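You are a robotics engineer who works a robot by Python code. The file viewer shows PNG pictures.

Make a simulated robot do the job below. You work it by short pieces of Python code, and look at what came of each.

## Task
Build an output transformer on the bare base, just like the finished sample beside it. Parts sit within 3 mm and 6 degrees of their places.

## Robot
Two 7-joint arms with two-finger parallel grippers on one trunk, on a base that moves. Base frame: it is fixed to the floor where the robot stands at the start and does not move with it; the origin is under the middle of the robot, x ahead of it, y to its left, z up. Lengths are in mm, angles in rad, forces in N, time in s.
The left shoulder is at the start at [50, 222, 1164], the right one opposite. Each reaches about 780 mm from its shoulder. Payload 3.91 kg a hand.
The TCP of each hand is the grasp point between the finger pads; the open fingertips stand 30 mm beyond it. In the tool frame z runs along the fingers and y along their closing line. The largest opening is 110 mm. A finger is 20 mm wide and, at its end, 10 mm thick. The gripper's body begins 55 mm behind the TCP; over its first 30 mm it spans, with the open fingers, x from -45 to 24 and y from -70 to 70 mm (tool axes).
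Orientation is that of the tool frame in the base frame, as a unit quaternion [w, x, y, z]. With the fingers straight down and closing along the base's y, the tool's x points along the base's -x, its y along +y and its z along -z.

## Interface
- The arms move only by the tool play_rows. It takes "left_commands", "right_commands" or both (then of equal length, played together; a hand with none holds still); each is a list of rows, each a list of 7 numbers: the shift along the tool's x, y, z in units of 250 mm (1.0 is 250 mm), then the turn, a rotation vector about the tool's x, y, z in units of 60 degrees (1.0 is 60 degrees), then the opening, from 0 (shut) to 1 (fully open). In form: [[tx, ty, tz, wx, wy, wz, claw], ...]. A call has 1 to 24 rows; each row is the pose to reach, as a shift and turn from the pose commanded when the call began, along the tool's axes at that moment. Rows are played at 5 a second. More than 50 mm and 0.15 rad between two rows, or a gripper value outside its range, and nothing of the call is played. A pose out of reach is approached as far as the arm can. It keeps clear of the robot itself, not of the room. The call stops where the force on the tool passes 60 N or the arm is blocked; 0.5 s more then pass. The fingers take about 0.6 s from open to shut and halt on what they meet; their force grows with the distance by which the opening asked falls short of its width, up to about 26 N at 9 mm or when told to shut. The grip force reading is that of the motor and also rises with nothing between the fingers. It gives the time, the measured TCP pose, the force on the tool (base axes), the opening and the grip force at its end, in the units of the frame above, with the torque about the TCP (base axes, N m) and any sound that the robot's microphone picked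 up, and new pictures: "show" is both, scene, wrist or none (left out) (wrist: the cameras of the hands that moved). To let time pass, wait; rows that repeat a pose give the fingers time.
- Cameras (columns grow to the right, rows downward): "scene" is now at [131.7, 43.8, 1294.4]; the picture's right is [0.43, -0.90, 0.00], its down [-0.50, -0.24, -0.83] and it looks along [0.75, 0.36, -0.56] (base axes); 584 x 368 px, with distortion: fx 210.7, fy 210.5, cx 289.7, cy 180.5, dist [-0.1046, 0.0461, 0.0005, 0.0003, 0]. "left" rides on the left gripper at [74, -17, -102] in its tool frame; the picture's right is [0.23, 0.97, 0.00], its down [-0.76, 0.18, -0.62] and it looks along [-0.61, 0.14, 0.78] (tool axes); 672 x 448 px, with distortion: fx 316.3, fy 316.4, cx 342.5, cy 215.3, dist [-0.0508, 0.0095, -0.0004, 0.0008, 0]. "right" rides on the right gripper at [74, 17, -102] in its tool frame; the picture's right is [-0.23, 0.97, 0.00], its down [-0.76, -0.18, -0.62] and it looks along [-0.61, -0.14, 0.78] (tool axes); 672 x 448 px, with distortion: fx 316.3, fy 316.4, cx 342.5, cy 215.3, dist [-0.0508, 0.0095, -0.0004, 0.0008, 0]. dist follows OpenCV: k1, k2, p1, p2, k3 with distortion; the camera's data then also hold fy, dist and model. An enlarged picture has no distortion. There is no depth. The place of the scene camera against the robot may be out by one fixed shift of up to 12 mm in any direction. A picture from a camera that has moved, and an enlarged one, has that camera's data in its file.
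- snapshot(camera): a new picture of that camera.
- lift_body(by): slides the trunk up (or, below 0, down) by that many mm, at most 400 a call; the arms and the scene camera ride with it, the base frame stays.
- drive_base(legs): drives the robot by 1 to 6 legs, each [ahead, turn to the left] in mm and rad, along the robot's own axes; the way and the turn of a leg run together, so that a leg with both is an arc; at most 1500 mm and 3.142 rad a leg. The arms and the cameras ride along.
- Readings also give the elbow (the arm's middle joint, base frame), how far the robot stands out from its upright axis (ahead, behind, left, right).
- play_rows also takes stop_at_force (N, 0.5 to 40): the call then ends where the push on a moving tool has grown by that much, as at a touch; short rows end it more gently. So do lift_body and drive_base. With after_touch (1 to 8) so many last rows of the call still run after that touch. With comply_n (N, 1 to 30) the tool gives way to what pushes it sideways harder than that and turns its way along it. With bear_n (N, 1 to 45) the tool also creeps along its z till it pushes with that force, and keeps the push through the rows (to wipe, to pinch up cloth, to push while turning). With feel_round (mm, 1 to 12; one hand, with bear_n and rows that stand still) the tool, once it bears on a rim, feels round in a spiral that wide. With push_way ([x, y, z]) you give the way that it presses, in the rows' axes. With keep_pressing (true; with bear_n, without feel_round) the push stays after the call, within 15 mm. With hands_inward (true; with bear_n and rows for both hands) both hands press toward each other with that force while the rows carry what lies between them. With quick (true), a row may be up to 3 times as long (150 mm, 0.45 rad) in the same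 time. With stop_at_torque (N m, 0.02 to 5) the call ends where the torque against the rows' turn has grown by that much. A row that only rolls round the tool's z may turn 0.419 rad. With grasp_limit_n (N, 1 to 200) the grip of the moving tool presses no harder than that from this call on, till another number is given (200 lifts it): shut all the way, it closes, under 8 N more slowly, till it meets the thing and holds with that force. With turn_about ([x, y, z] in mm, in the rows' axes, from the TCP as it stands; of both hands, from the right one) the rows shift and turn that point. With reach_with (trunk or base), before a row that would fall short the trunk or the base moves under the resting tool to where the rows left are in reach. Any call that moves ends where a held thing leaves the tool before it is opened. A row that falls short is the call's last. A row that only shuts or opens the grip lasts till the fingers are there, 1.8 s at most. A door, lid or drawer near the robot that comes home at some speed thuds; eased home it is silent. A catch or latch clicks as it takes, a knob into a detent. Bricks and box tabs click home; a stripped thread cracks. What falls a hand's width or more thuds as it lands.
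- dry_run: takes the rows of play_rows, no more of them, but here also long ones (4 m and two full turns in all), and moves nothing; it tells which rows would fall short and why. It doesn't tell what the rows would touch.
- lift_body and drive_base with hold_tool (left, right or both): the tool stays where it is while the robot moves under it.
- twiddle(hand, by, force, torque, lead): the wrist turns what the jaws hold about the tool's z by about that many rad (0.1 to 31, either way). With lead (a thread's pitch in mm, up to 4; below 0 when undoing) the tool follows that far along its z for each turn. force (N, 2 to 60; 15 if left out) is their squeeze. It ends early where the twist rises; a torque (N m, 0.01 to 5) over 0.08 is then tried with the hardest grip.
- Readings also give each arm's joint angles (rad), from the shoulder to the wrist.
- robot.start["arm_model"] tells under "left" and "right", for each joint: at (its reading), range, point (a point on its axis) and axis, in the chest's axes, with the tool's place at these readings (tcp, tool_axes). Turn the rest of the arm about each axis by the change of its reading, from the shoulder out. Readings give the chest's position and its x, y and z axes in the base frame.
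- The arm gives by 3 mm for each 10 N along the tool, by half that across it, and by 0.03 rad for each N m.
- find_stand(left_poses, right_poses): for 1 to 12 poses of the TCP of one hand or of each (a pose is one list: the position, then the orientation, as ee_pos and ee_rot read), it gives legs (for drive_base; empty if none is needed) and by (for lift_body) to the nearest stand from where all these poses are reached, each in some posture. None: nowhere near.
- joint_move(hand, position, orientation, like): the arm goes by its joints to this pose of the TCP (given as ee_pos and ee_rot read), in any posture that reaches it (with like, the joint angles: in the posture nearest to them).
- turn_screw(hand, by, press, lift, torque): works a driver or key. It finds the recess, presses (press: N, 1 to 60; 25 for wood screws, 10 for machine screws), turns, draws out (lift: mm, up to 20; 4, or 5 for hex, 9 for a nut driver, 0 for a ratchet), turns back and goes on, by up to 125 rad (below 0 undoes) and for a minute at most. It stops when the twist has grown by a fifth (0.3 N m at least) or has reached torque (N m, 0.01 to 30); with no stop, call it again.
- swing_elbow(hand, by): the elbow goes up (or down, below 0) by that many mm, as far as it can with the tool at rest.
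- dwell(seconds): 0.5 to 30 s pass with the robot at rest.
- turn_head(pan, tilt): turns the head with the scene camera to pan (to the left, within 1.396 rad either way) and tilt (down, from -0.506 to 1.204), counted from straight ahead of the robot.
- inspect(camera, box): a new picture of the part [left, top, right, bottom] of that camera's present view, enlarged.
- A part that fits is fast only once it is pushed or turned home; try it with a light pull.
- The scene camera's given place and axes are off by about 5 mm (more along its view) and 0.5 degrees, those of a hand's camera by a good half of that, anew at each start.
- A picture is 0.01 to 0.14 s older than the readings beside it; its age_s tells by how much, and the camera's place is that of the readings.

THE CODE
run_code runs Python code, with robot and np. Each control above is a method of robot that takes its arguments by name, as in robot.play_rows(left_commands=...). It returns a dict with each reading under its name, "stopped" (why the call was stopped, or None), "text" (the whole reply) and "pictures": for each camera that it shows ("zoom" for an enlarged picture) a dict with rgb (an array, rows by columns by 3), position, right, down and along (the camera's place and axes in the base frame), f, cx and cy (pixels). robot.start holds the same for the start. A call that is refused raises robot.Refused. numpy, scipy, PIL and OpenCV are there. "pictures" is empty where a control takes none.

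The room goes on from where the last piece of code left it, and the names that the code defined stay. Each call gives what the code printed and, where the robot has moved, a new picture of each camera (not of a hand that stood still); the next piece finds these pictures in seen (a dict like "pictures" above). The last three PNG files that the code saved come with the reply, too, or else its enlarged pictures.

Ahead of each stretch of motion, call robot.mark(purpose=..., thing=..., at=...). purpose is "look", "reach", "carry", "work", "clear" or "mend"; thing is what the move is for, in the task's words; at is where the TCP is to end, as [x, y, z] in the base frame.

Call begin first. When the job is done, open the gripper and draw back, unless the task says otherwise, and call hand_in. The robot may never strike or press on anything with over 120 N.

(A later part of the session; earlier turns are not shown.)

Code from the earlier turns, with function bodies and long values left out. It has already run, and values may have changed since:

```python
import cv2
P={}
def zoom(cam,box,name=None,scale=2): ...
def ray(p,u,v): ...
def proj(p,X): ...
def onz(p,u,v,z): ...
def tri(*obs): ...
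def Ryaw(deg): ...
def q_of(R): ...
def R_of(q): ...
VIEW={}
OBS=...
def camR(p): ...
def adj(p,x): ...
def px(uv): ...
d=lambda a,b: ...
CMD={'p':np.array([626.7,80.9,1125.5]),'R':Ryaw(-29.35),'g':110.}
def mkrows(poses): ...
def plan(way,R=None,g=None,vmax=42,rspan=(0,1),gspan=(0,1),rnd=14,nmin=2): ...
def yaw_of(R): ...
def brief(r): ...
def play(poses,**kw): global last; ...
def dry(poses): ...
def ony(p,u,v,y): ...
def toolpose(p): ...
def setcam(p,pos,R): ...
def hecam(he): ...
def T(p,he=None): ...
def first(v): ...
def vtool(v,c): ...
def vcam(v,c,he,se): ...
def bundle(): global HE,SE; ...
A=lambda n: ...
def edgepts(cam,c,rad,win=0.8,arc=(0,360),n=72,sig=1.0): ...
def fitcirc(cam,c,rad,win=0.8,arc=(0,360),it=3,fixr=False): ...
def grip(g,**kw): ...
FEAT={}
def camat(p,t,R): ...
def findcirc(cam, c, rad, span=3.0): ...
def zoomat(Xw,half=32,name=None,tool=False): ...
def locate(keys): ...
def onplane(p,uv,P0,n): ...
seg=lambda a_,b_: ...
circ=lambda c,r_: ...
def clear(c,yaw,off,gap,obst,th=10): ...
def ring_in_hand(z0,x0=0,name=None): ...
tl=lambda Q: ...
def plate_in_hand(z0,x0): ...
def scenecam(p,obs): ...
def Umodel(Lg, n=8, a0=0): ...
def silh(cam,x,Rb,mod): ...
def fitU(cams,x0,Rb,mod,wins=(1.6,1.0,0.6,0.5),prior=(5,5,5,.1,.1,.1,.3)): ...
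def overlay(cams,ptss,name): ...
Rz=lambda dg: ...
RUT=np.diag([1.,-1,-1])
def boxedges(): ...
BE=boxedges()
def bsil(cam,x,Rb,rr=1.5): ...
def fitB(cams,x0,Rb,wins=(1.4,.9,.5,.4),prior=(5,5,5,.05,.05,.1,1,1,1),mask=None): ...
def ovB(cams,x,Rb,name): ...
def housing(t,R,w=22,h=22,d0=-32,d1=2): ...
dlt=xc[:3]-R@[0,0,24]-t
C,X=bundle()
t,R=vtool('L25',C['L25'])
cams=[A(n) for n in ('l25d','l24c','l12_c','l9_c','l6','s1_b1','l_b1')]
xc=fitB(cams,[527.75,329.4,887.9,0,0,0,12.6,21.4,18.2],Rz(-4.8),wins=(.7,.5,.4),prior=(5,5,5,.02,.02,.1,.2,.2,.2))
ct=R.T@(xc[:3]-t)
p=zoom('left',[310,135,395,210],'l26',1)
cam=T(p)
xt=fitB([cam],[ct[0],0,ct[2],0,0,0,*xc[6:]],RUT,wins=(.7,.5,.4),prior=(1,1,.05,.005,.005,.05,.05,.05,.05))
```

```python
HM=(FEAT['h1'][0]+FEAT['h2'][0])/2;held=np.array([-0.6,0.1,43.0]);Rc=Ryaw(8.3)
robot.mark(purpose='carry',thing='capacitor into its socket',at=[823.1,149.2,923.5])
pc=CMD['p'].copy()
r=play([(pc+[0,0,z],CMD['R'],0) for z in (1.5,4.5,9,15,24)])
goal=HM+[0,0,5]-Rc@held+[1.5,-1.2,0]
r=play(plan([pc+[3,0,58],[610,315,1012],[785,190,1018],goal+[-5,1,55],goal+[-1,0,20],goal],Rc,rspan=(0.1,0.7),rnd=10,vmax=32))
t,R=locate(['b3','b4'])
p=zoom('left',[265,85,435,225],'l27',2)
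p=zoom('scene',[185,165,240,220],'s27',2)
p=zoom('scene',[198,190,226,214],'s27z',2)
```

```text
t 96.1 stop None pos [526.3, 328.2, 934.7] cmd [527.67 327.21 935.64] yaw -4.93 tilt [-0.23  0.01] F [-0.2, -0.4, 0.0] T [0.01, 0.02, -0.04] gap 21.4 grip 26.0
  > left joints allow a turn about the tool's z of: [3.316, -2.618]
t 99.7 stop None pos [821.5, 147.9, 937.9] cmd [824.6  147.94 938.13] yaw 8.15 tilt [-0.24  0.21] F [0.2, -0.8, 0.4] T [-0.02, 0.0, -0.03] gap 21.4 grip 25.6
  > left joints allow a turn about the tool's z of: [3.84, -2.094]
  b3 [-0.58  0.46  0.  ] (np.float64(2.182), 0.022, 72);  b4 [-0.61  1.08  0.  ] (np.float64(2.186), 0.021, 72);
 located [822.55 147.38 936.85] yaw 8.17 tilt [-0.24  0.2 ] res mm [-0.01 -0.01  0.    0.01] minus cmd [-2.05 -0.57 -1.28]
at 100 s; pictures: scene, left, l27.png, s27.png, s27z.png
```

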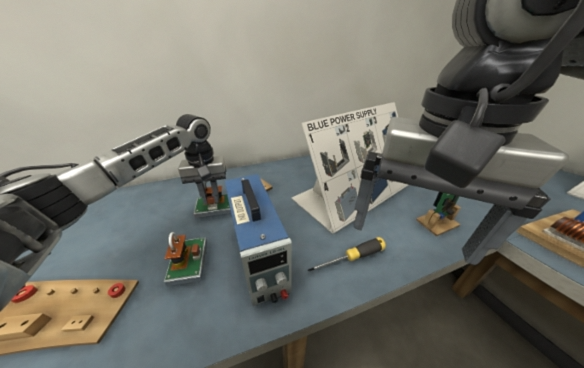

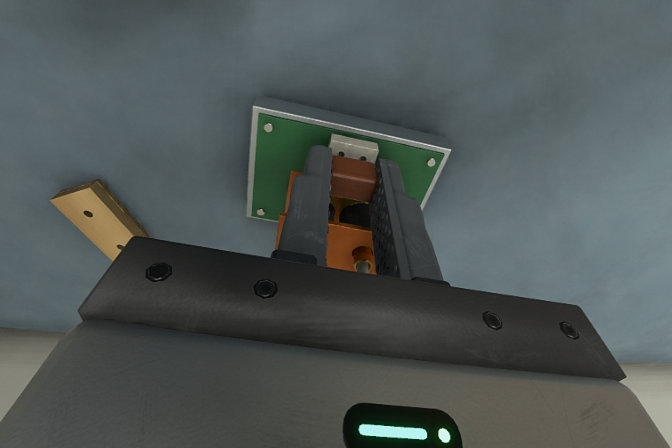

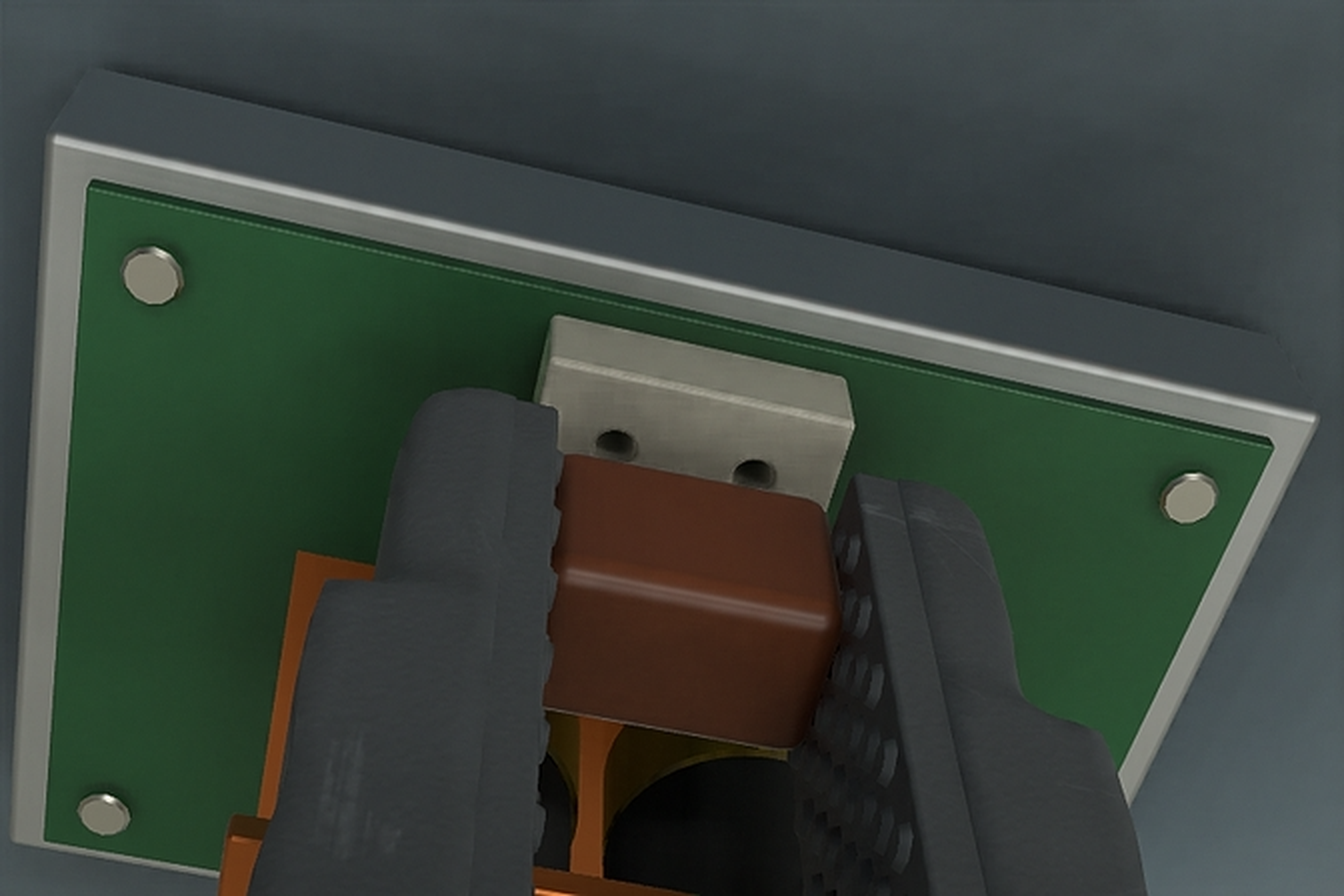

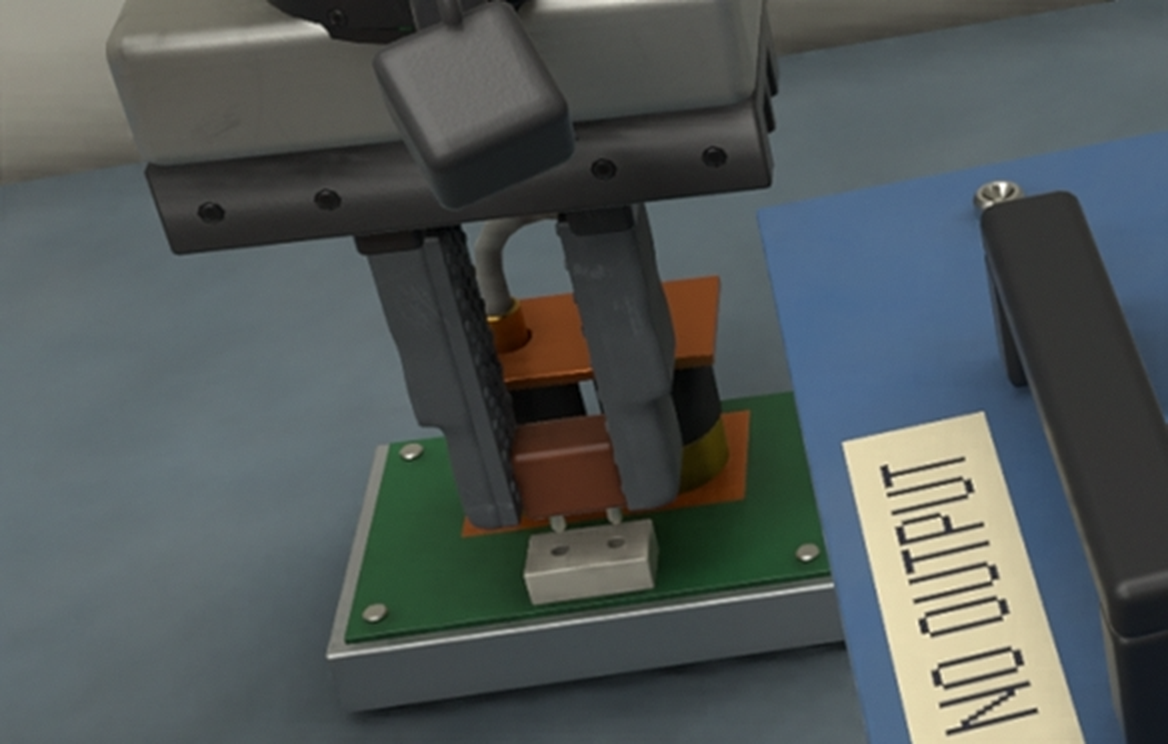

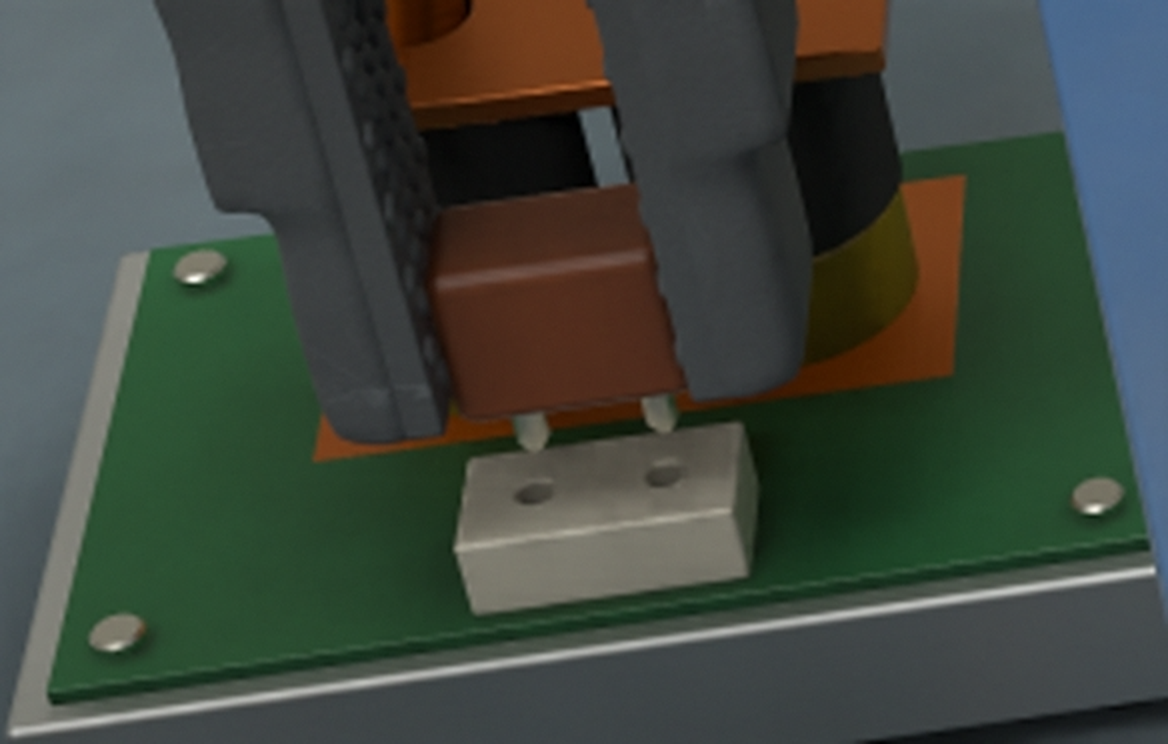

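```python
VIEW['l27']='L27';a=camat(P['l27'],t,R);ob={}
for k,arc in (('b3',(0,360)),('b4',(0,360)),('h1',(50,310)),('h2',(50,310))):
    f=findcirc(a,*FEAT[k]);f=fitcirc(a,f[0],f[1],.4,arc);print(k,f[0]-FEAT[k][0],f[1:]);ob[k]=tuple(proj(a,f[0])*2+.5)
ob['b2']=(103,816);ob['k3']=(298,550);OBS['l27']=ob;print(ob)
C,X=bundle()
tb_,Rb_=vtool('L27',C['L27']);print('bundle tool',tb_,yaw_of(Rb_),np.degrees(Rb_[:2,2]))
for k in ('h1','h2'): print(k,'in tool',Rb_.T@(X[k]-tb_),R.T@(FEAT[k][0]-t))
p=zoom('left',[310,135,395,210],'l28',1);cam=T(p)
print('slip px',cv2.phaseCorrelate(P['l26']['rgb'][150:380,230:440,0].astype(float),p['rgb'][150:380,230:440,0].astype(float)))
m=BE[1][:,1]>0
xt=fitB([cam],[-0.6,0.1,23.7,0,0,0,*xc[6:]],RUT,wins=(.7,.5,.4),prior=(1,.1,.05,.005,.005,.05,.05,.05,.05),mask=m);ovB([cam],xt,RUT,'l28')
sz=scenecam(P['s27z'],dict(b1=(200,267),b3=(1097,495),b4=(117,633),h1=(534,492),h2=(663,475)))
for uv,k in (((536,449),'h1'),((664,431),'h2')):
    Q=onplane(sz,px(uv),t+R@[xt[0],0,0],R[:,0]);print('pin in tool',R.T@(Q-t),'miss',Q-FEAT[k][0])
```

```text
b3 [-0.06 -0.03  0.  ] (np.float64(2.178), 0.02, 72)
b4 [-0.04 -0.04  0.  ] (np.float64(2.18), 0.022, 72)
h1 [-0.29 -0.19  0.  ] (np.float64(1.811), 0.06, 72)
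h2 [-0.39 -0.26  0.  ] (np.float64(1.678), 0.05, 72)
{'b3': (np.float64(150.5905980015557), np.float64(278.5760947613677)), 'b4': (np.float64(1189.9305762181402), np.float64(500.59233883851147)), 'h1': (np.float64(754.4166345313417), np.float64(478.1750232462741)), 'h2': (np.float64(614.9620995705995), np.float64(447.7458755401295)), 'b2': (103, 816), 'k3': (298, 550)}
res s1_b3 ub1 [ 1.28 -2.77]
HE [ 1.83 -4.58 -1.76] [-0.04 -0.02 -0.05] SE [1.06 2.04 1.83] [0.3  0.36 0.33] [0.1  0.58]
bundle tool [822.43 148.42 937.67] 8.12717048909158 [-0.21  0.31]
h1 in tool [-1.26  7.44 46.73] [-1.56  7.6  46.74]
h2 in tool [-1.24 -4.57 46.7 ] [-1.57 -4.42 46.71]
slip px ((-0.03906524054528404, -0.08064125737190864), 0.6751388719574879)
box [-0.61  0.1  23.7 ] rot [ 0.   -0.05 -0.99] dims [12.5  21.71 18.03] med 0.019 [12]
scene res [-0.83 -0.01  0.01  0.02  0.33 -0.58  0.4   0.4   0.09  0.18]
pin in tool [-0.61  6.18 40.68] miss [-0.71 -1.55  6.05]
pin in tool [-0.61 -5.74 40.56] miss [-0.73 -1.46  6.15]
at 100 s; pictures: l28.png
```

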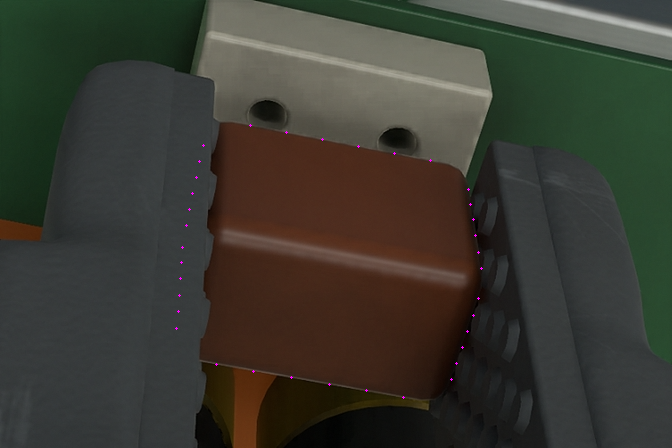

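```python
Rc2=Ryaw(7.9);dl=R@[-0.7,1.25,0];dl[2]=0;p0=CMD['p']+dl
r=play([(p0-[0,0,z],Rc2,0) for z in (1.8,3.8,4.6)])
for k in ('b3','b4'): FEAT[k+'n']=(X[k].copy(),2.18)
def capmiss():
    t,R=locate(['b3n','b4n']);h=R.T@((X['h1']+X['h2'])/2-t);print('socket in tool',h,'minus pins',h-[-0.6,0.2,40.6]);return t,R,h
t,R,h=capmiss()
p=zoom('left',[300,125,405,215],'l29',1)
p=zoom('scene',[198,190,226,214],'s29z',2)
```

```text
t 100.5 stop None pos [823.5, 151.1, 932.9] cmd [825.12 149.28 933.53] yaw 7.80 tilt [-0.13  0.22] F [-0.5, 0.7, 0.0] T [-0.01, 0.0, 0.0] gap 21.4 grip 25.9
  > left joints allow a turn about the tool's z of: [3.84, -2.094]
  b3n [0.41 0.02 0.  ] (np.float64(2.156), 0.022, 72);  b4n [ 0.13 -0.59  0.  ] (np.float64(2.162), 0.021, 72);
 located [822.83 151.13 933.82] yaw 7.63 tilt [-0.14  0.27] res mm [ 0.03  0.01 -0.03 -0.01] minus cmd [-2.29  1.85  0.29]
socket in tool [-0.42 -1.14 42.86] minus pins [ 0.18 -1.34  2.26]
at 101 s; pictures: scene, left, l29.png, s29z.png
```

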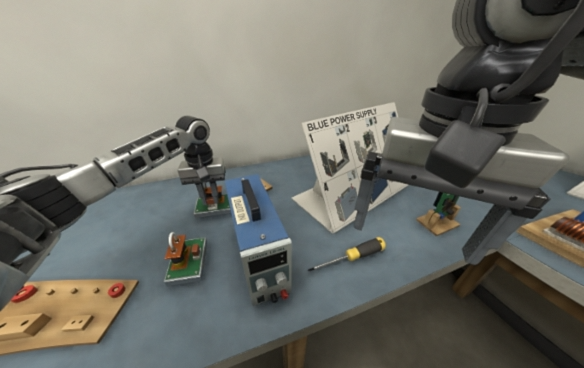

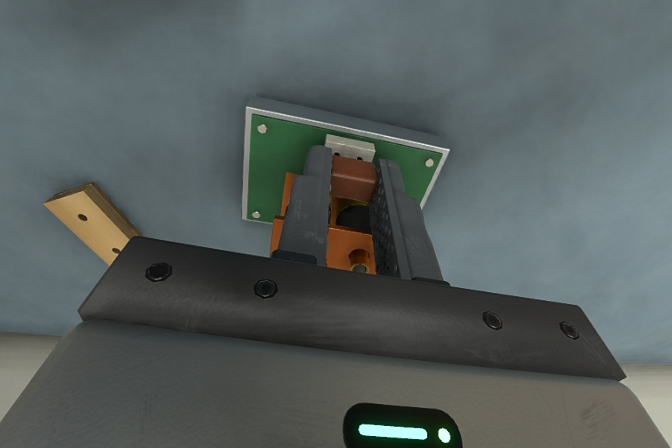

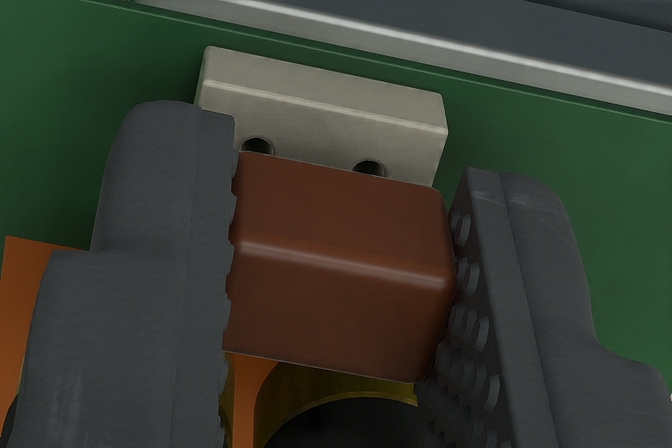

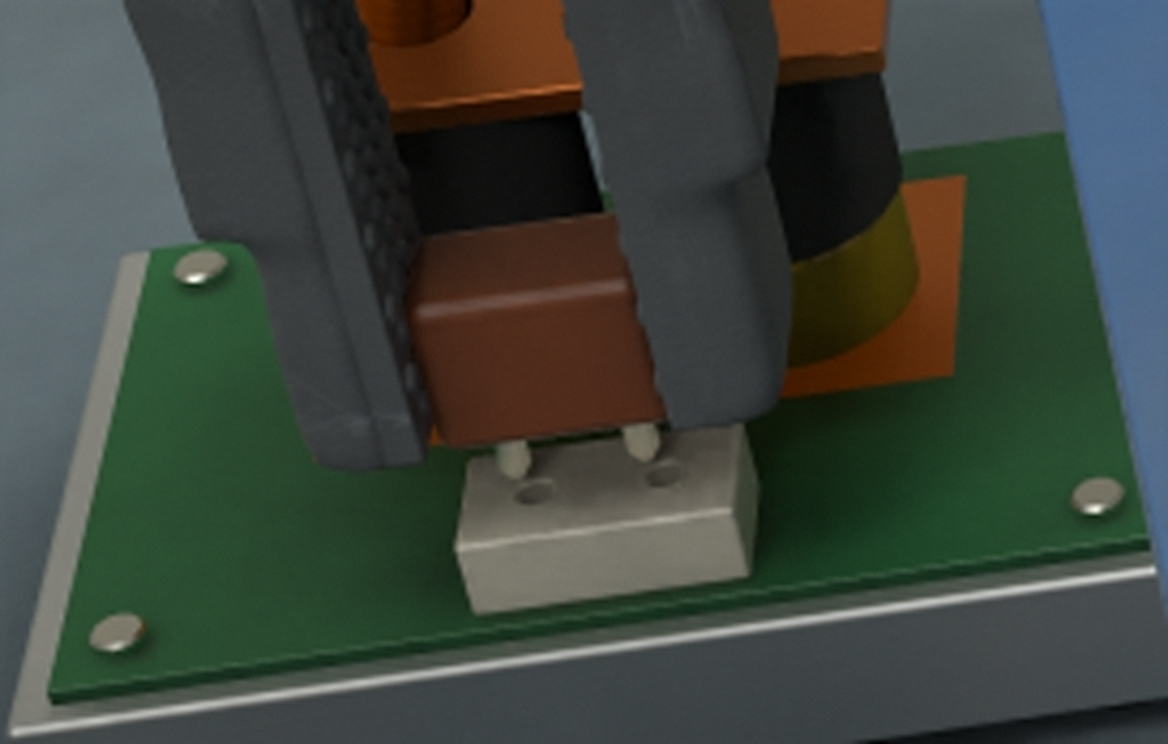

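```python
dl=R@[0.1,-1.0,0];dl[2]=0;p0=CMD['p']+dl
r=play([(p0-[0,0,z],Rc2,0) for z in (0.5,1.1)])
t,R,h=capmiss()
p=zoom('scene',[198,190,226,214],'s29z',2)
```

```text
t 101.0 stop None pos [823.9, 149.9, 933.5] cmd [825.15 148.28 932.43] yaw 7.80 tilt [-0.13  0.22] F [-0.2, 0.1, -0.4] T [0.03, 0.01, 0.03] gap 21.4 grip 25.9
  > left joints allow a turn about the tool's z of: [3.84, -2.094]
  b3n [ 1.2  -0.14  0.  ] (np.float64(2.169), 0.022, 72);  b4n [ 0.87 -0.13  0.  ] (np.float64(2.177), 0.02, 72);
 located [822.93 150.   933.39] yaw 7.65 tilt [-0.14  0.27] res mm [ 0.03  0.   -0.03 -0.01] minus cmd [-2.22  1.73  0.95]
socket in tool [-0.47  0.   42.43] minus pins [ 0.13 -0.2   1.83]
at 101 s; pictures: scene, s29z.png
```

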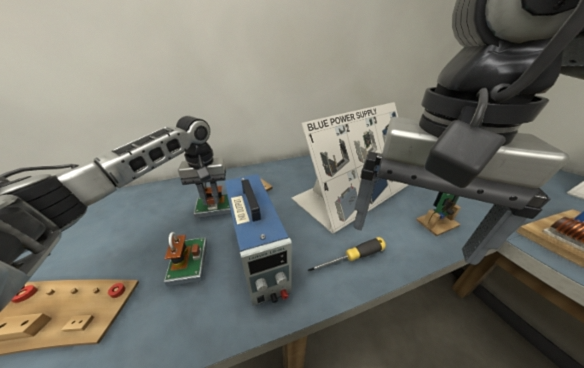

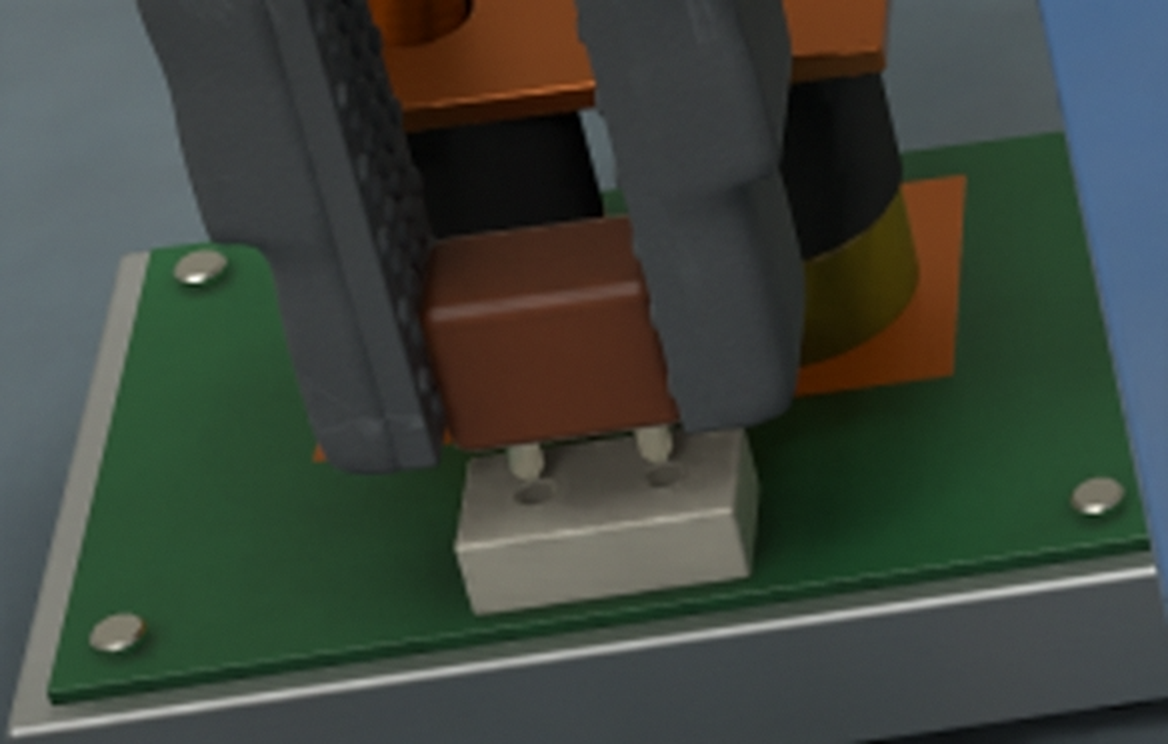

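```python
robot.mark(purpose='work',thing='capacitor home in its socket',at=[823,150,924])
p0=CMD['p']+[0,-0.1,0]
r=play([(p0-[0,0,z],Rc2,0) for z in (1.2,2.6,4.2,5.8,7.4,8.8,10.0)],stop_at_force=15)
t,R,h=capmiss()
p=zoom('left',[310,135,395,210],'l30',1)
print('slip px',cv2.phaseCorrelate(P['l26']['rgb'][150:380,230:440,0].astype(float),p['rgb'][150:380,230:440,0].astype(float)))
p=zoom('scene',[198,190,226,214],'s30z',2)
```

```text
t 102.6 stop None pos [824.3, 148.5, 927.3] cmd [825.15 148.18 922.43] yaw 7.68 tilt [0.11 0.01] F [-1.4, 0.8, 8.2] T [0.04, 0.05, -0.04] gap 21.4 grip 25.6
  > left joints allow a turn about the tool's z of: [3.84, -2.094]
  b3n [ 1.45 -1.3   0.  ] (np.float64(2.164), 0.021, 72);  b4n [ 1.15 -1.7   0.  ] (np.float64(2.166), 0.021, 72);
 located [822.76 149.82 927.83] yaw 7.53 tilt [0.1  0.07] res mm [ 0.03  0.01 -0.03 -0.01] minus cmd [-2.39  1.64  5.4 ]
socket in tool [-0.51  0.34 36.88] minus pins [ 0.09  0.14 -3.72]
slip px ((-0.0008384893792907633, 0.07142851385641791), 0.7863876482984384)
at 103 s; pictures: scene, left, l30.png, s30z.png
```

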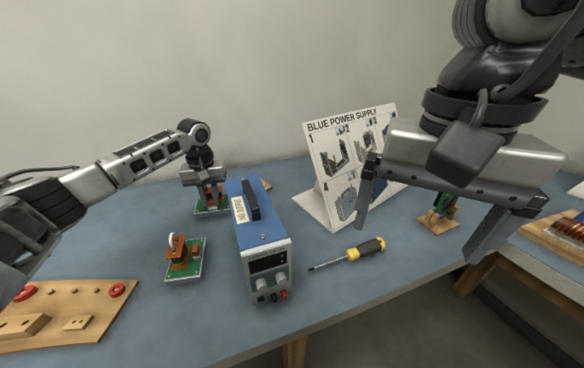

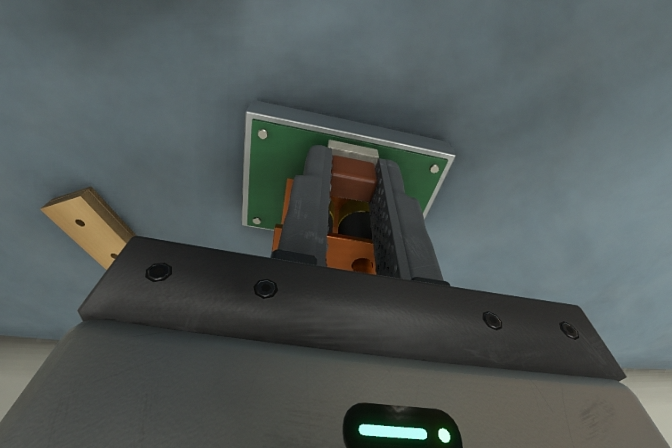

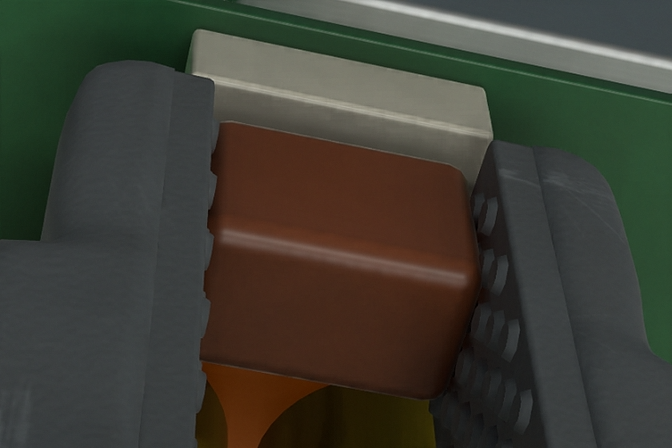

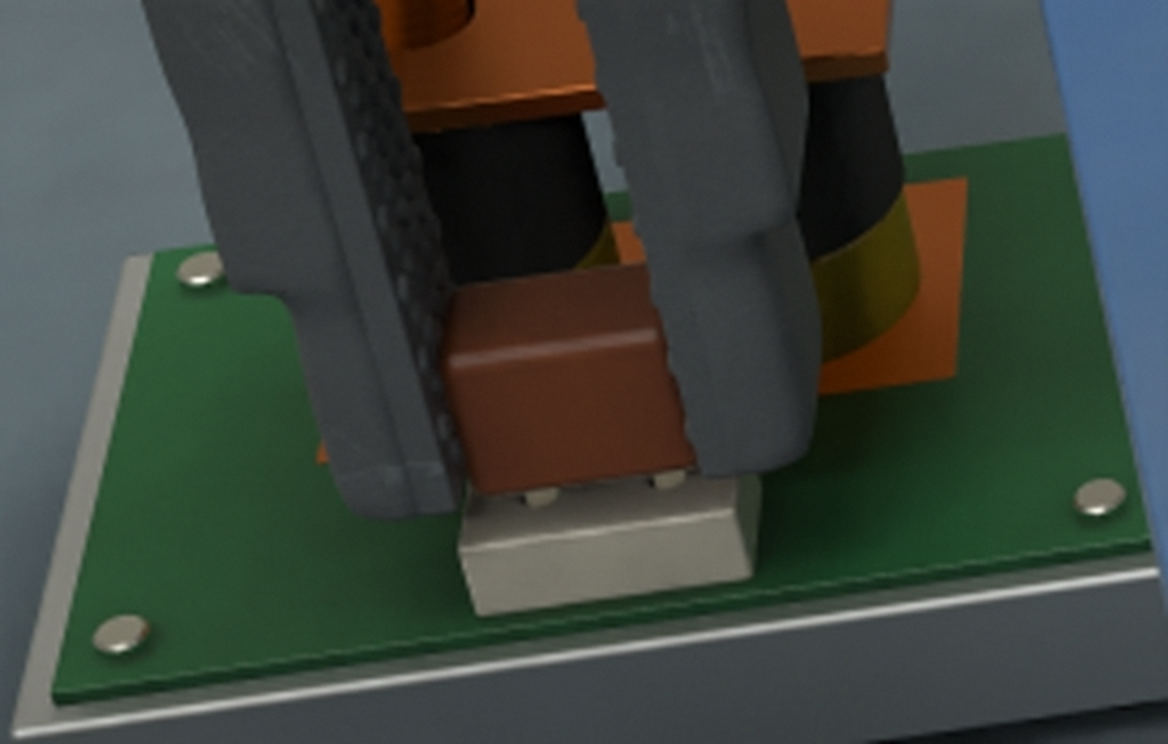

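```python
p0=CMD['p']+[-0.1,0.05,0]
r=play([(p0-[0,0,z],Rc2,0) for z in (1.2,2.4,3.6,4.8,6.0)],stop_at_force=14)
t,R,h=capmiss()
p=zoom('left',[310,135,395,210],'l30',1)
print('slip px',cv2.phaseCorrelate(P['l26']['rgb'][150:380,230:440,0].astype(float),p['rgb'][150:380,230:440,0].astype(float)))
p=zoom('scene',[198,190,226,214],'s30z',2)
```

```text
t 103.8 stop None pos [823.1, 148.8, 922.3] cmd [825.05 148.23 916.43] yaw 7.68 tilt [0.11 0.01] F [-1.3, 0.7, 11.5] T [0.06, 0.09, -0.01] gap 21.4 grip 25.8
  > left joints allow a turn about the tool's z of: [3.84, -2.094]
  > heard: snap
  b3n [-0.18 -0.95  0.  ] (np.float64(2.154), 0.022, 72);  b4n [-0.35 -1.77  0.  ] (np.float64(2.154), 0.022, 72);
 located [822.79 149.84 923.49] yaw 7.56 tilt [0.11 0.06] res mm [ 0.03  0.01 -0.02 -0.01] minus cmd [-2.26  1.61  7.05]
socket in tool [-0.49  0.33 32.53] minus pins [ 0.11  0.13 -8.07]
slip px ((0.0166832052701551, 0.0657491254898872), 0.6991887082514402)
at 104 s; pictures: scene, left, l30.png, s30z.png
```

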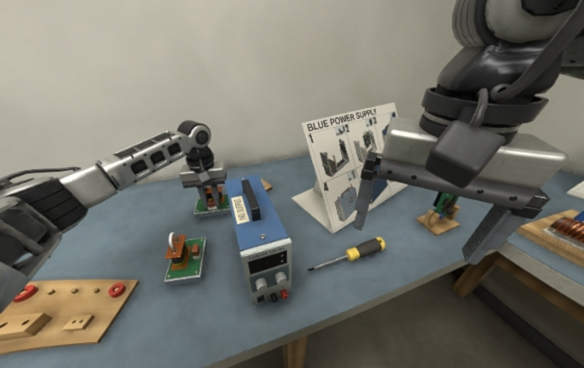

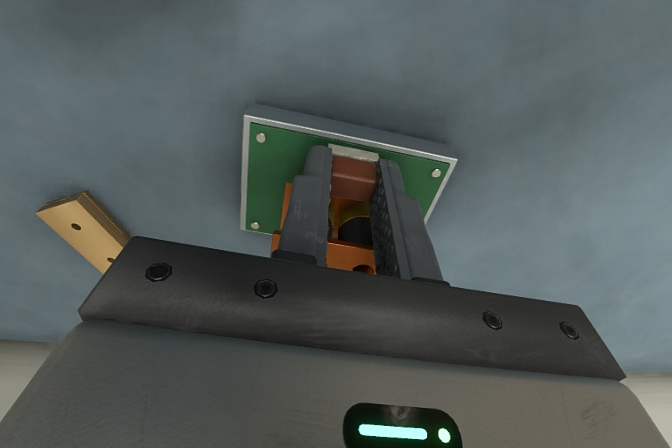

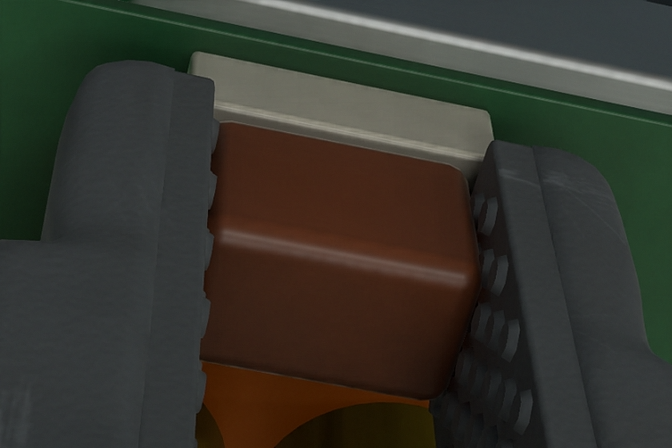

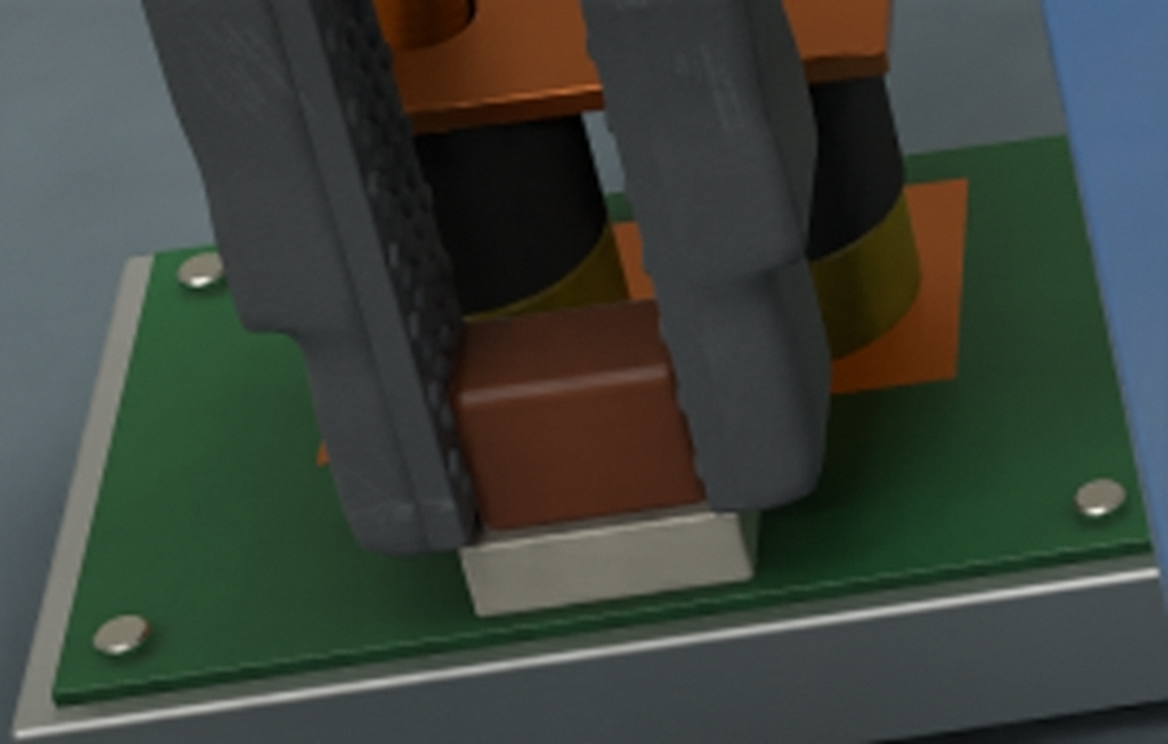

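```python
robot.mark(purpose='work',thing='light pull on the capacitor',at=[823,150,925])
p0=CMD['p']+[-0.1,0.1,0]
r=play([(np.array([p0[0],p0[1],z]),Rc2,0) for z in (919.5,922.5,924.5,925.6)])
t,R,h=capmiss()
p=zoom('left',[310,135,395,210],'l31',1)
print('slip px',cv2.phaseCorrelate(P['l26']['rgb'][150:380,230:440,0].astype(float),p['rgb'][150:380,230:440,0].astype(float)))
p=zoom('scene',[198,190,226,214],'s31z',2)
```

```text
t 104.8 stop None pos [823.2, 148.8, 922.4] cmd [824.95 148.33 925.6 ] yaw 7.68 tilt [-0.24  0.1 ] F [2.3, -1.0, -4.5] T [0.01, -0.04, -0.03] gap 21.4 grip 26.2
  > left joints allow a turn about the tool's z of: [3.84, -2.094]
  b3n [-0.22 -0.91  0.  ] (np.float64(2.153), 0.022, 72);  b4n [-0.45 -1.64  0.  ] (np.float64(2.154), 0.022, 72);
 located [823.03 149.78 923.46] yaw 7.54 tilt [-0.24  0.16] res mm [ 0.03  0.01 -0.03 -0.01] minus cmd [-1.92  1.45 -2.14]
socket in tool [-0.45  0.34 32.5 ] minus pins [ 0.15  0.14 -8.1 ]
slip px ((0.012684961336731249, 0.03695058215153324), 0.7077641928314456)
at 105 s; pictures: scene, l31.png, s31z.png
```

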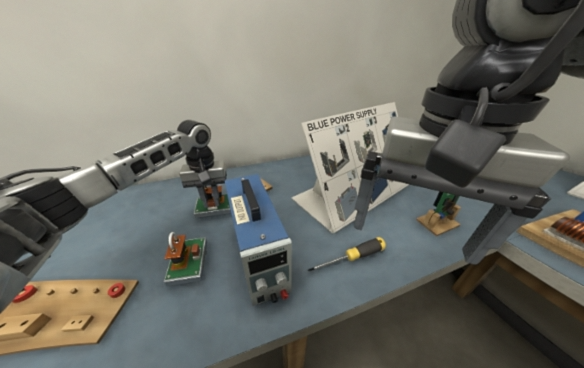

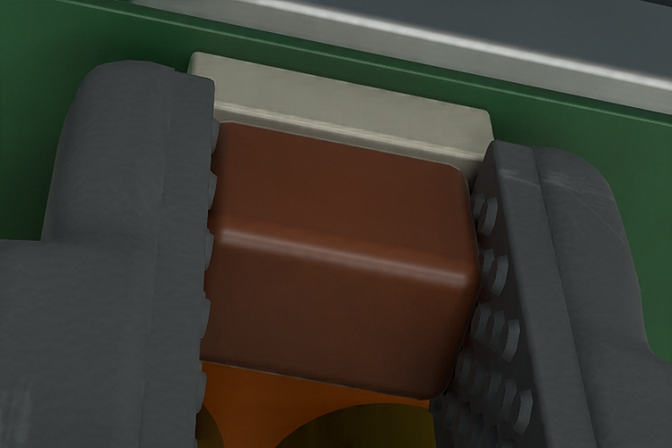

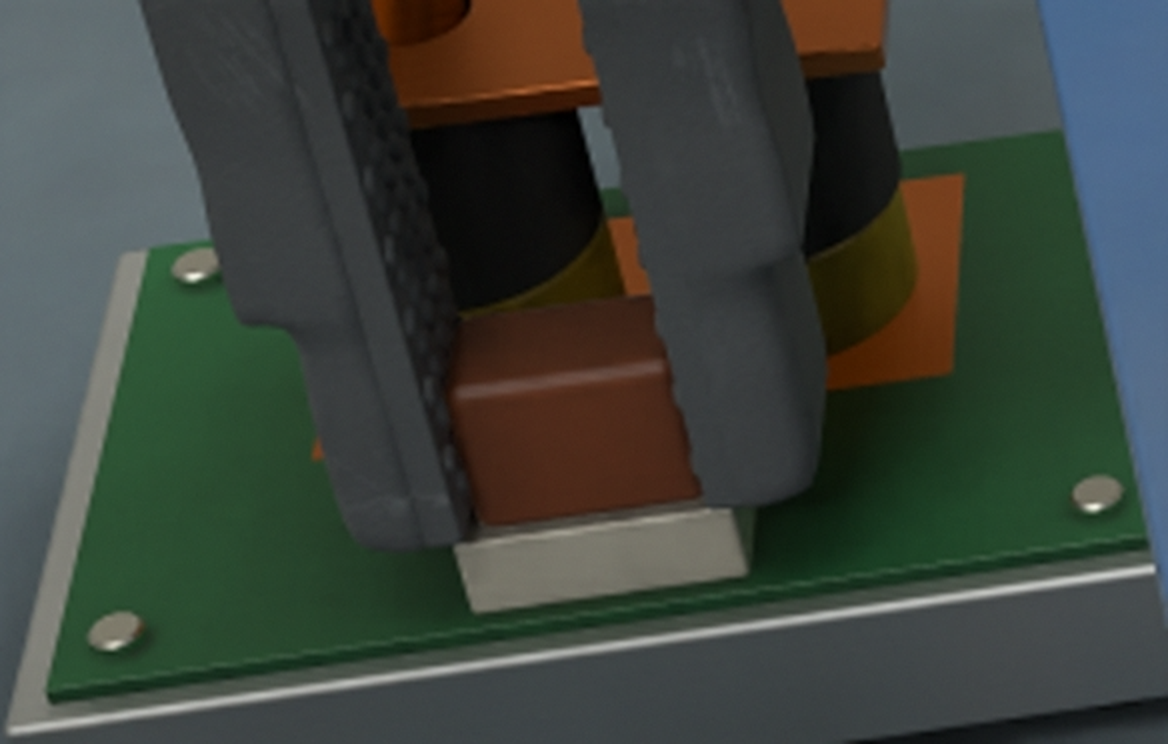

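```python
robot.mark(purpose='clear',thing='finished output transformer',at=[735,255,1100])
r=play([(CMD['p']+[0,0,-1.5],Rc2,34)])
pc=CMD['p'].copy()
r=play(plan([pc+[-2,0,40],pc+[-12,4,95],[735,255,1100]],Ryaw(-25),g=110,rspan=(0.42,1),gspan=(0.4,1),rnd=10,vmax=32))
p=zoom('scene',[185,165,240,220],'s32',2)
tt,RR=np.array(r['left_ee_pos']),R_of(r['left_ee_rot'])
p=zoomat(np.array([850,153,912]),62,'l32')
p=zoomat(np.array([652,178,910]),62,'l32s')
```

```text
t 105.6 stop None pos [822.9, 149.9, 923.8] cmd [824.95 148.33 924.1 ] yaw 7.68 tilt [-0.12  0.11] F [-0.4, 0.1, 0.1] T [-0.02, -0.01, 0.02] gap 33.9 grip 0.0
  > left joints allow a turn about the tool's z of: [3.84, -2.094]
t 108.2 stop None pos [733.0, 257.0, 1100.2] cmd [ 735.  255. 1100.] yaw -25.18 tilt [ 0.11 -0.02] F [0.0, 0.8, -0.7] T [-0.02, -0.05, 0.0] gap 110.2 grip 0.1
  > left joints allow a turn about the tool's z of: [3.142, -2.618]
at 108 s; pictures: scene, left, s32.png, l32.png, l32s.png
```

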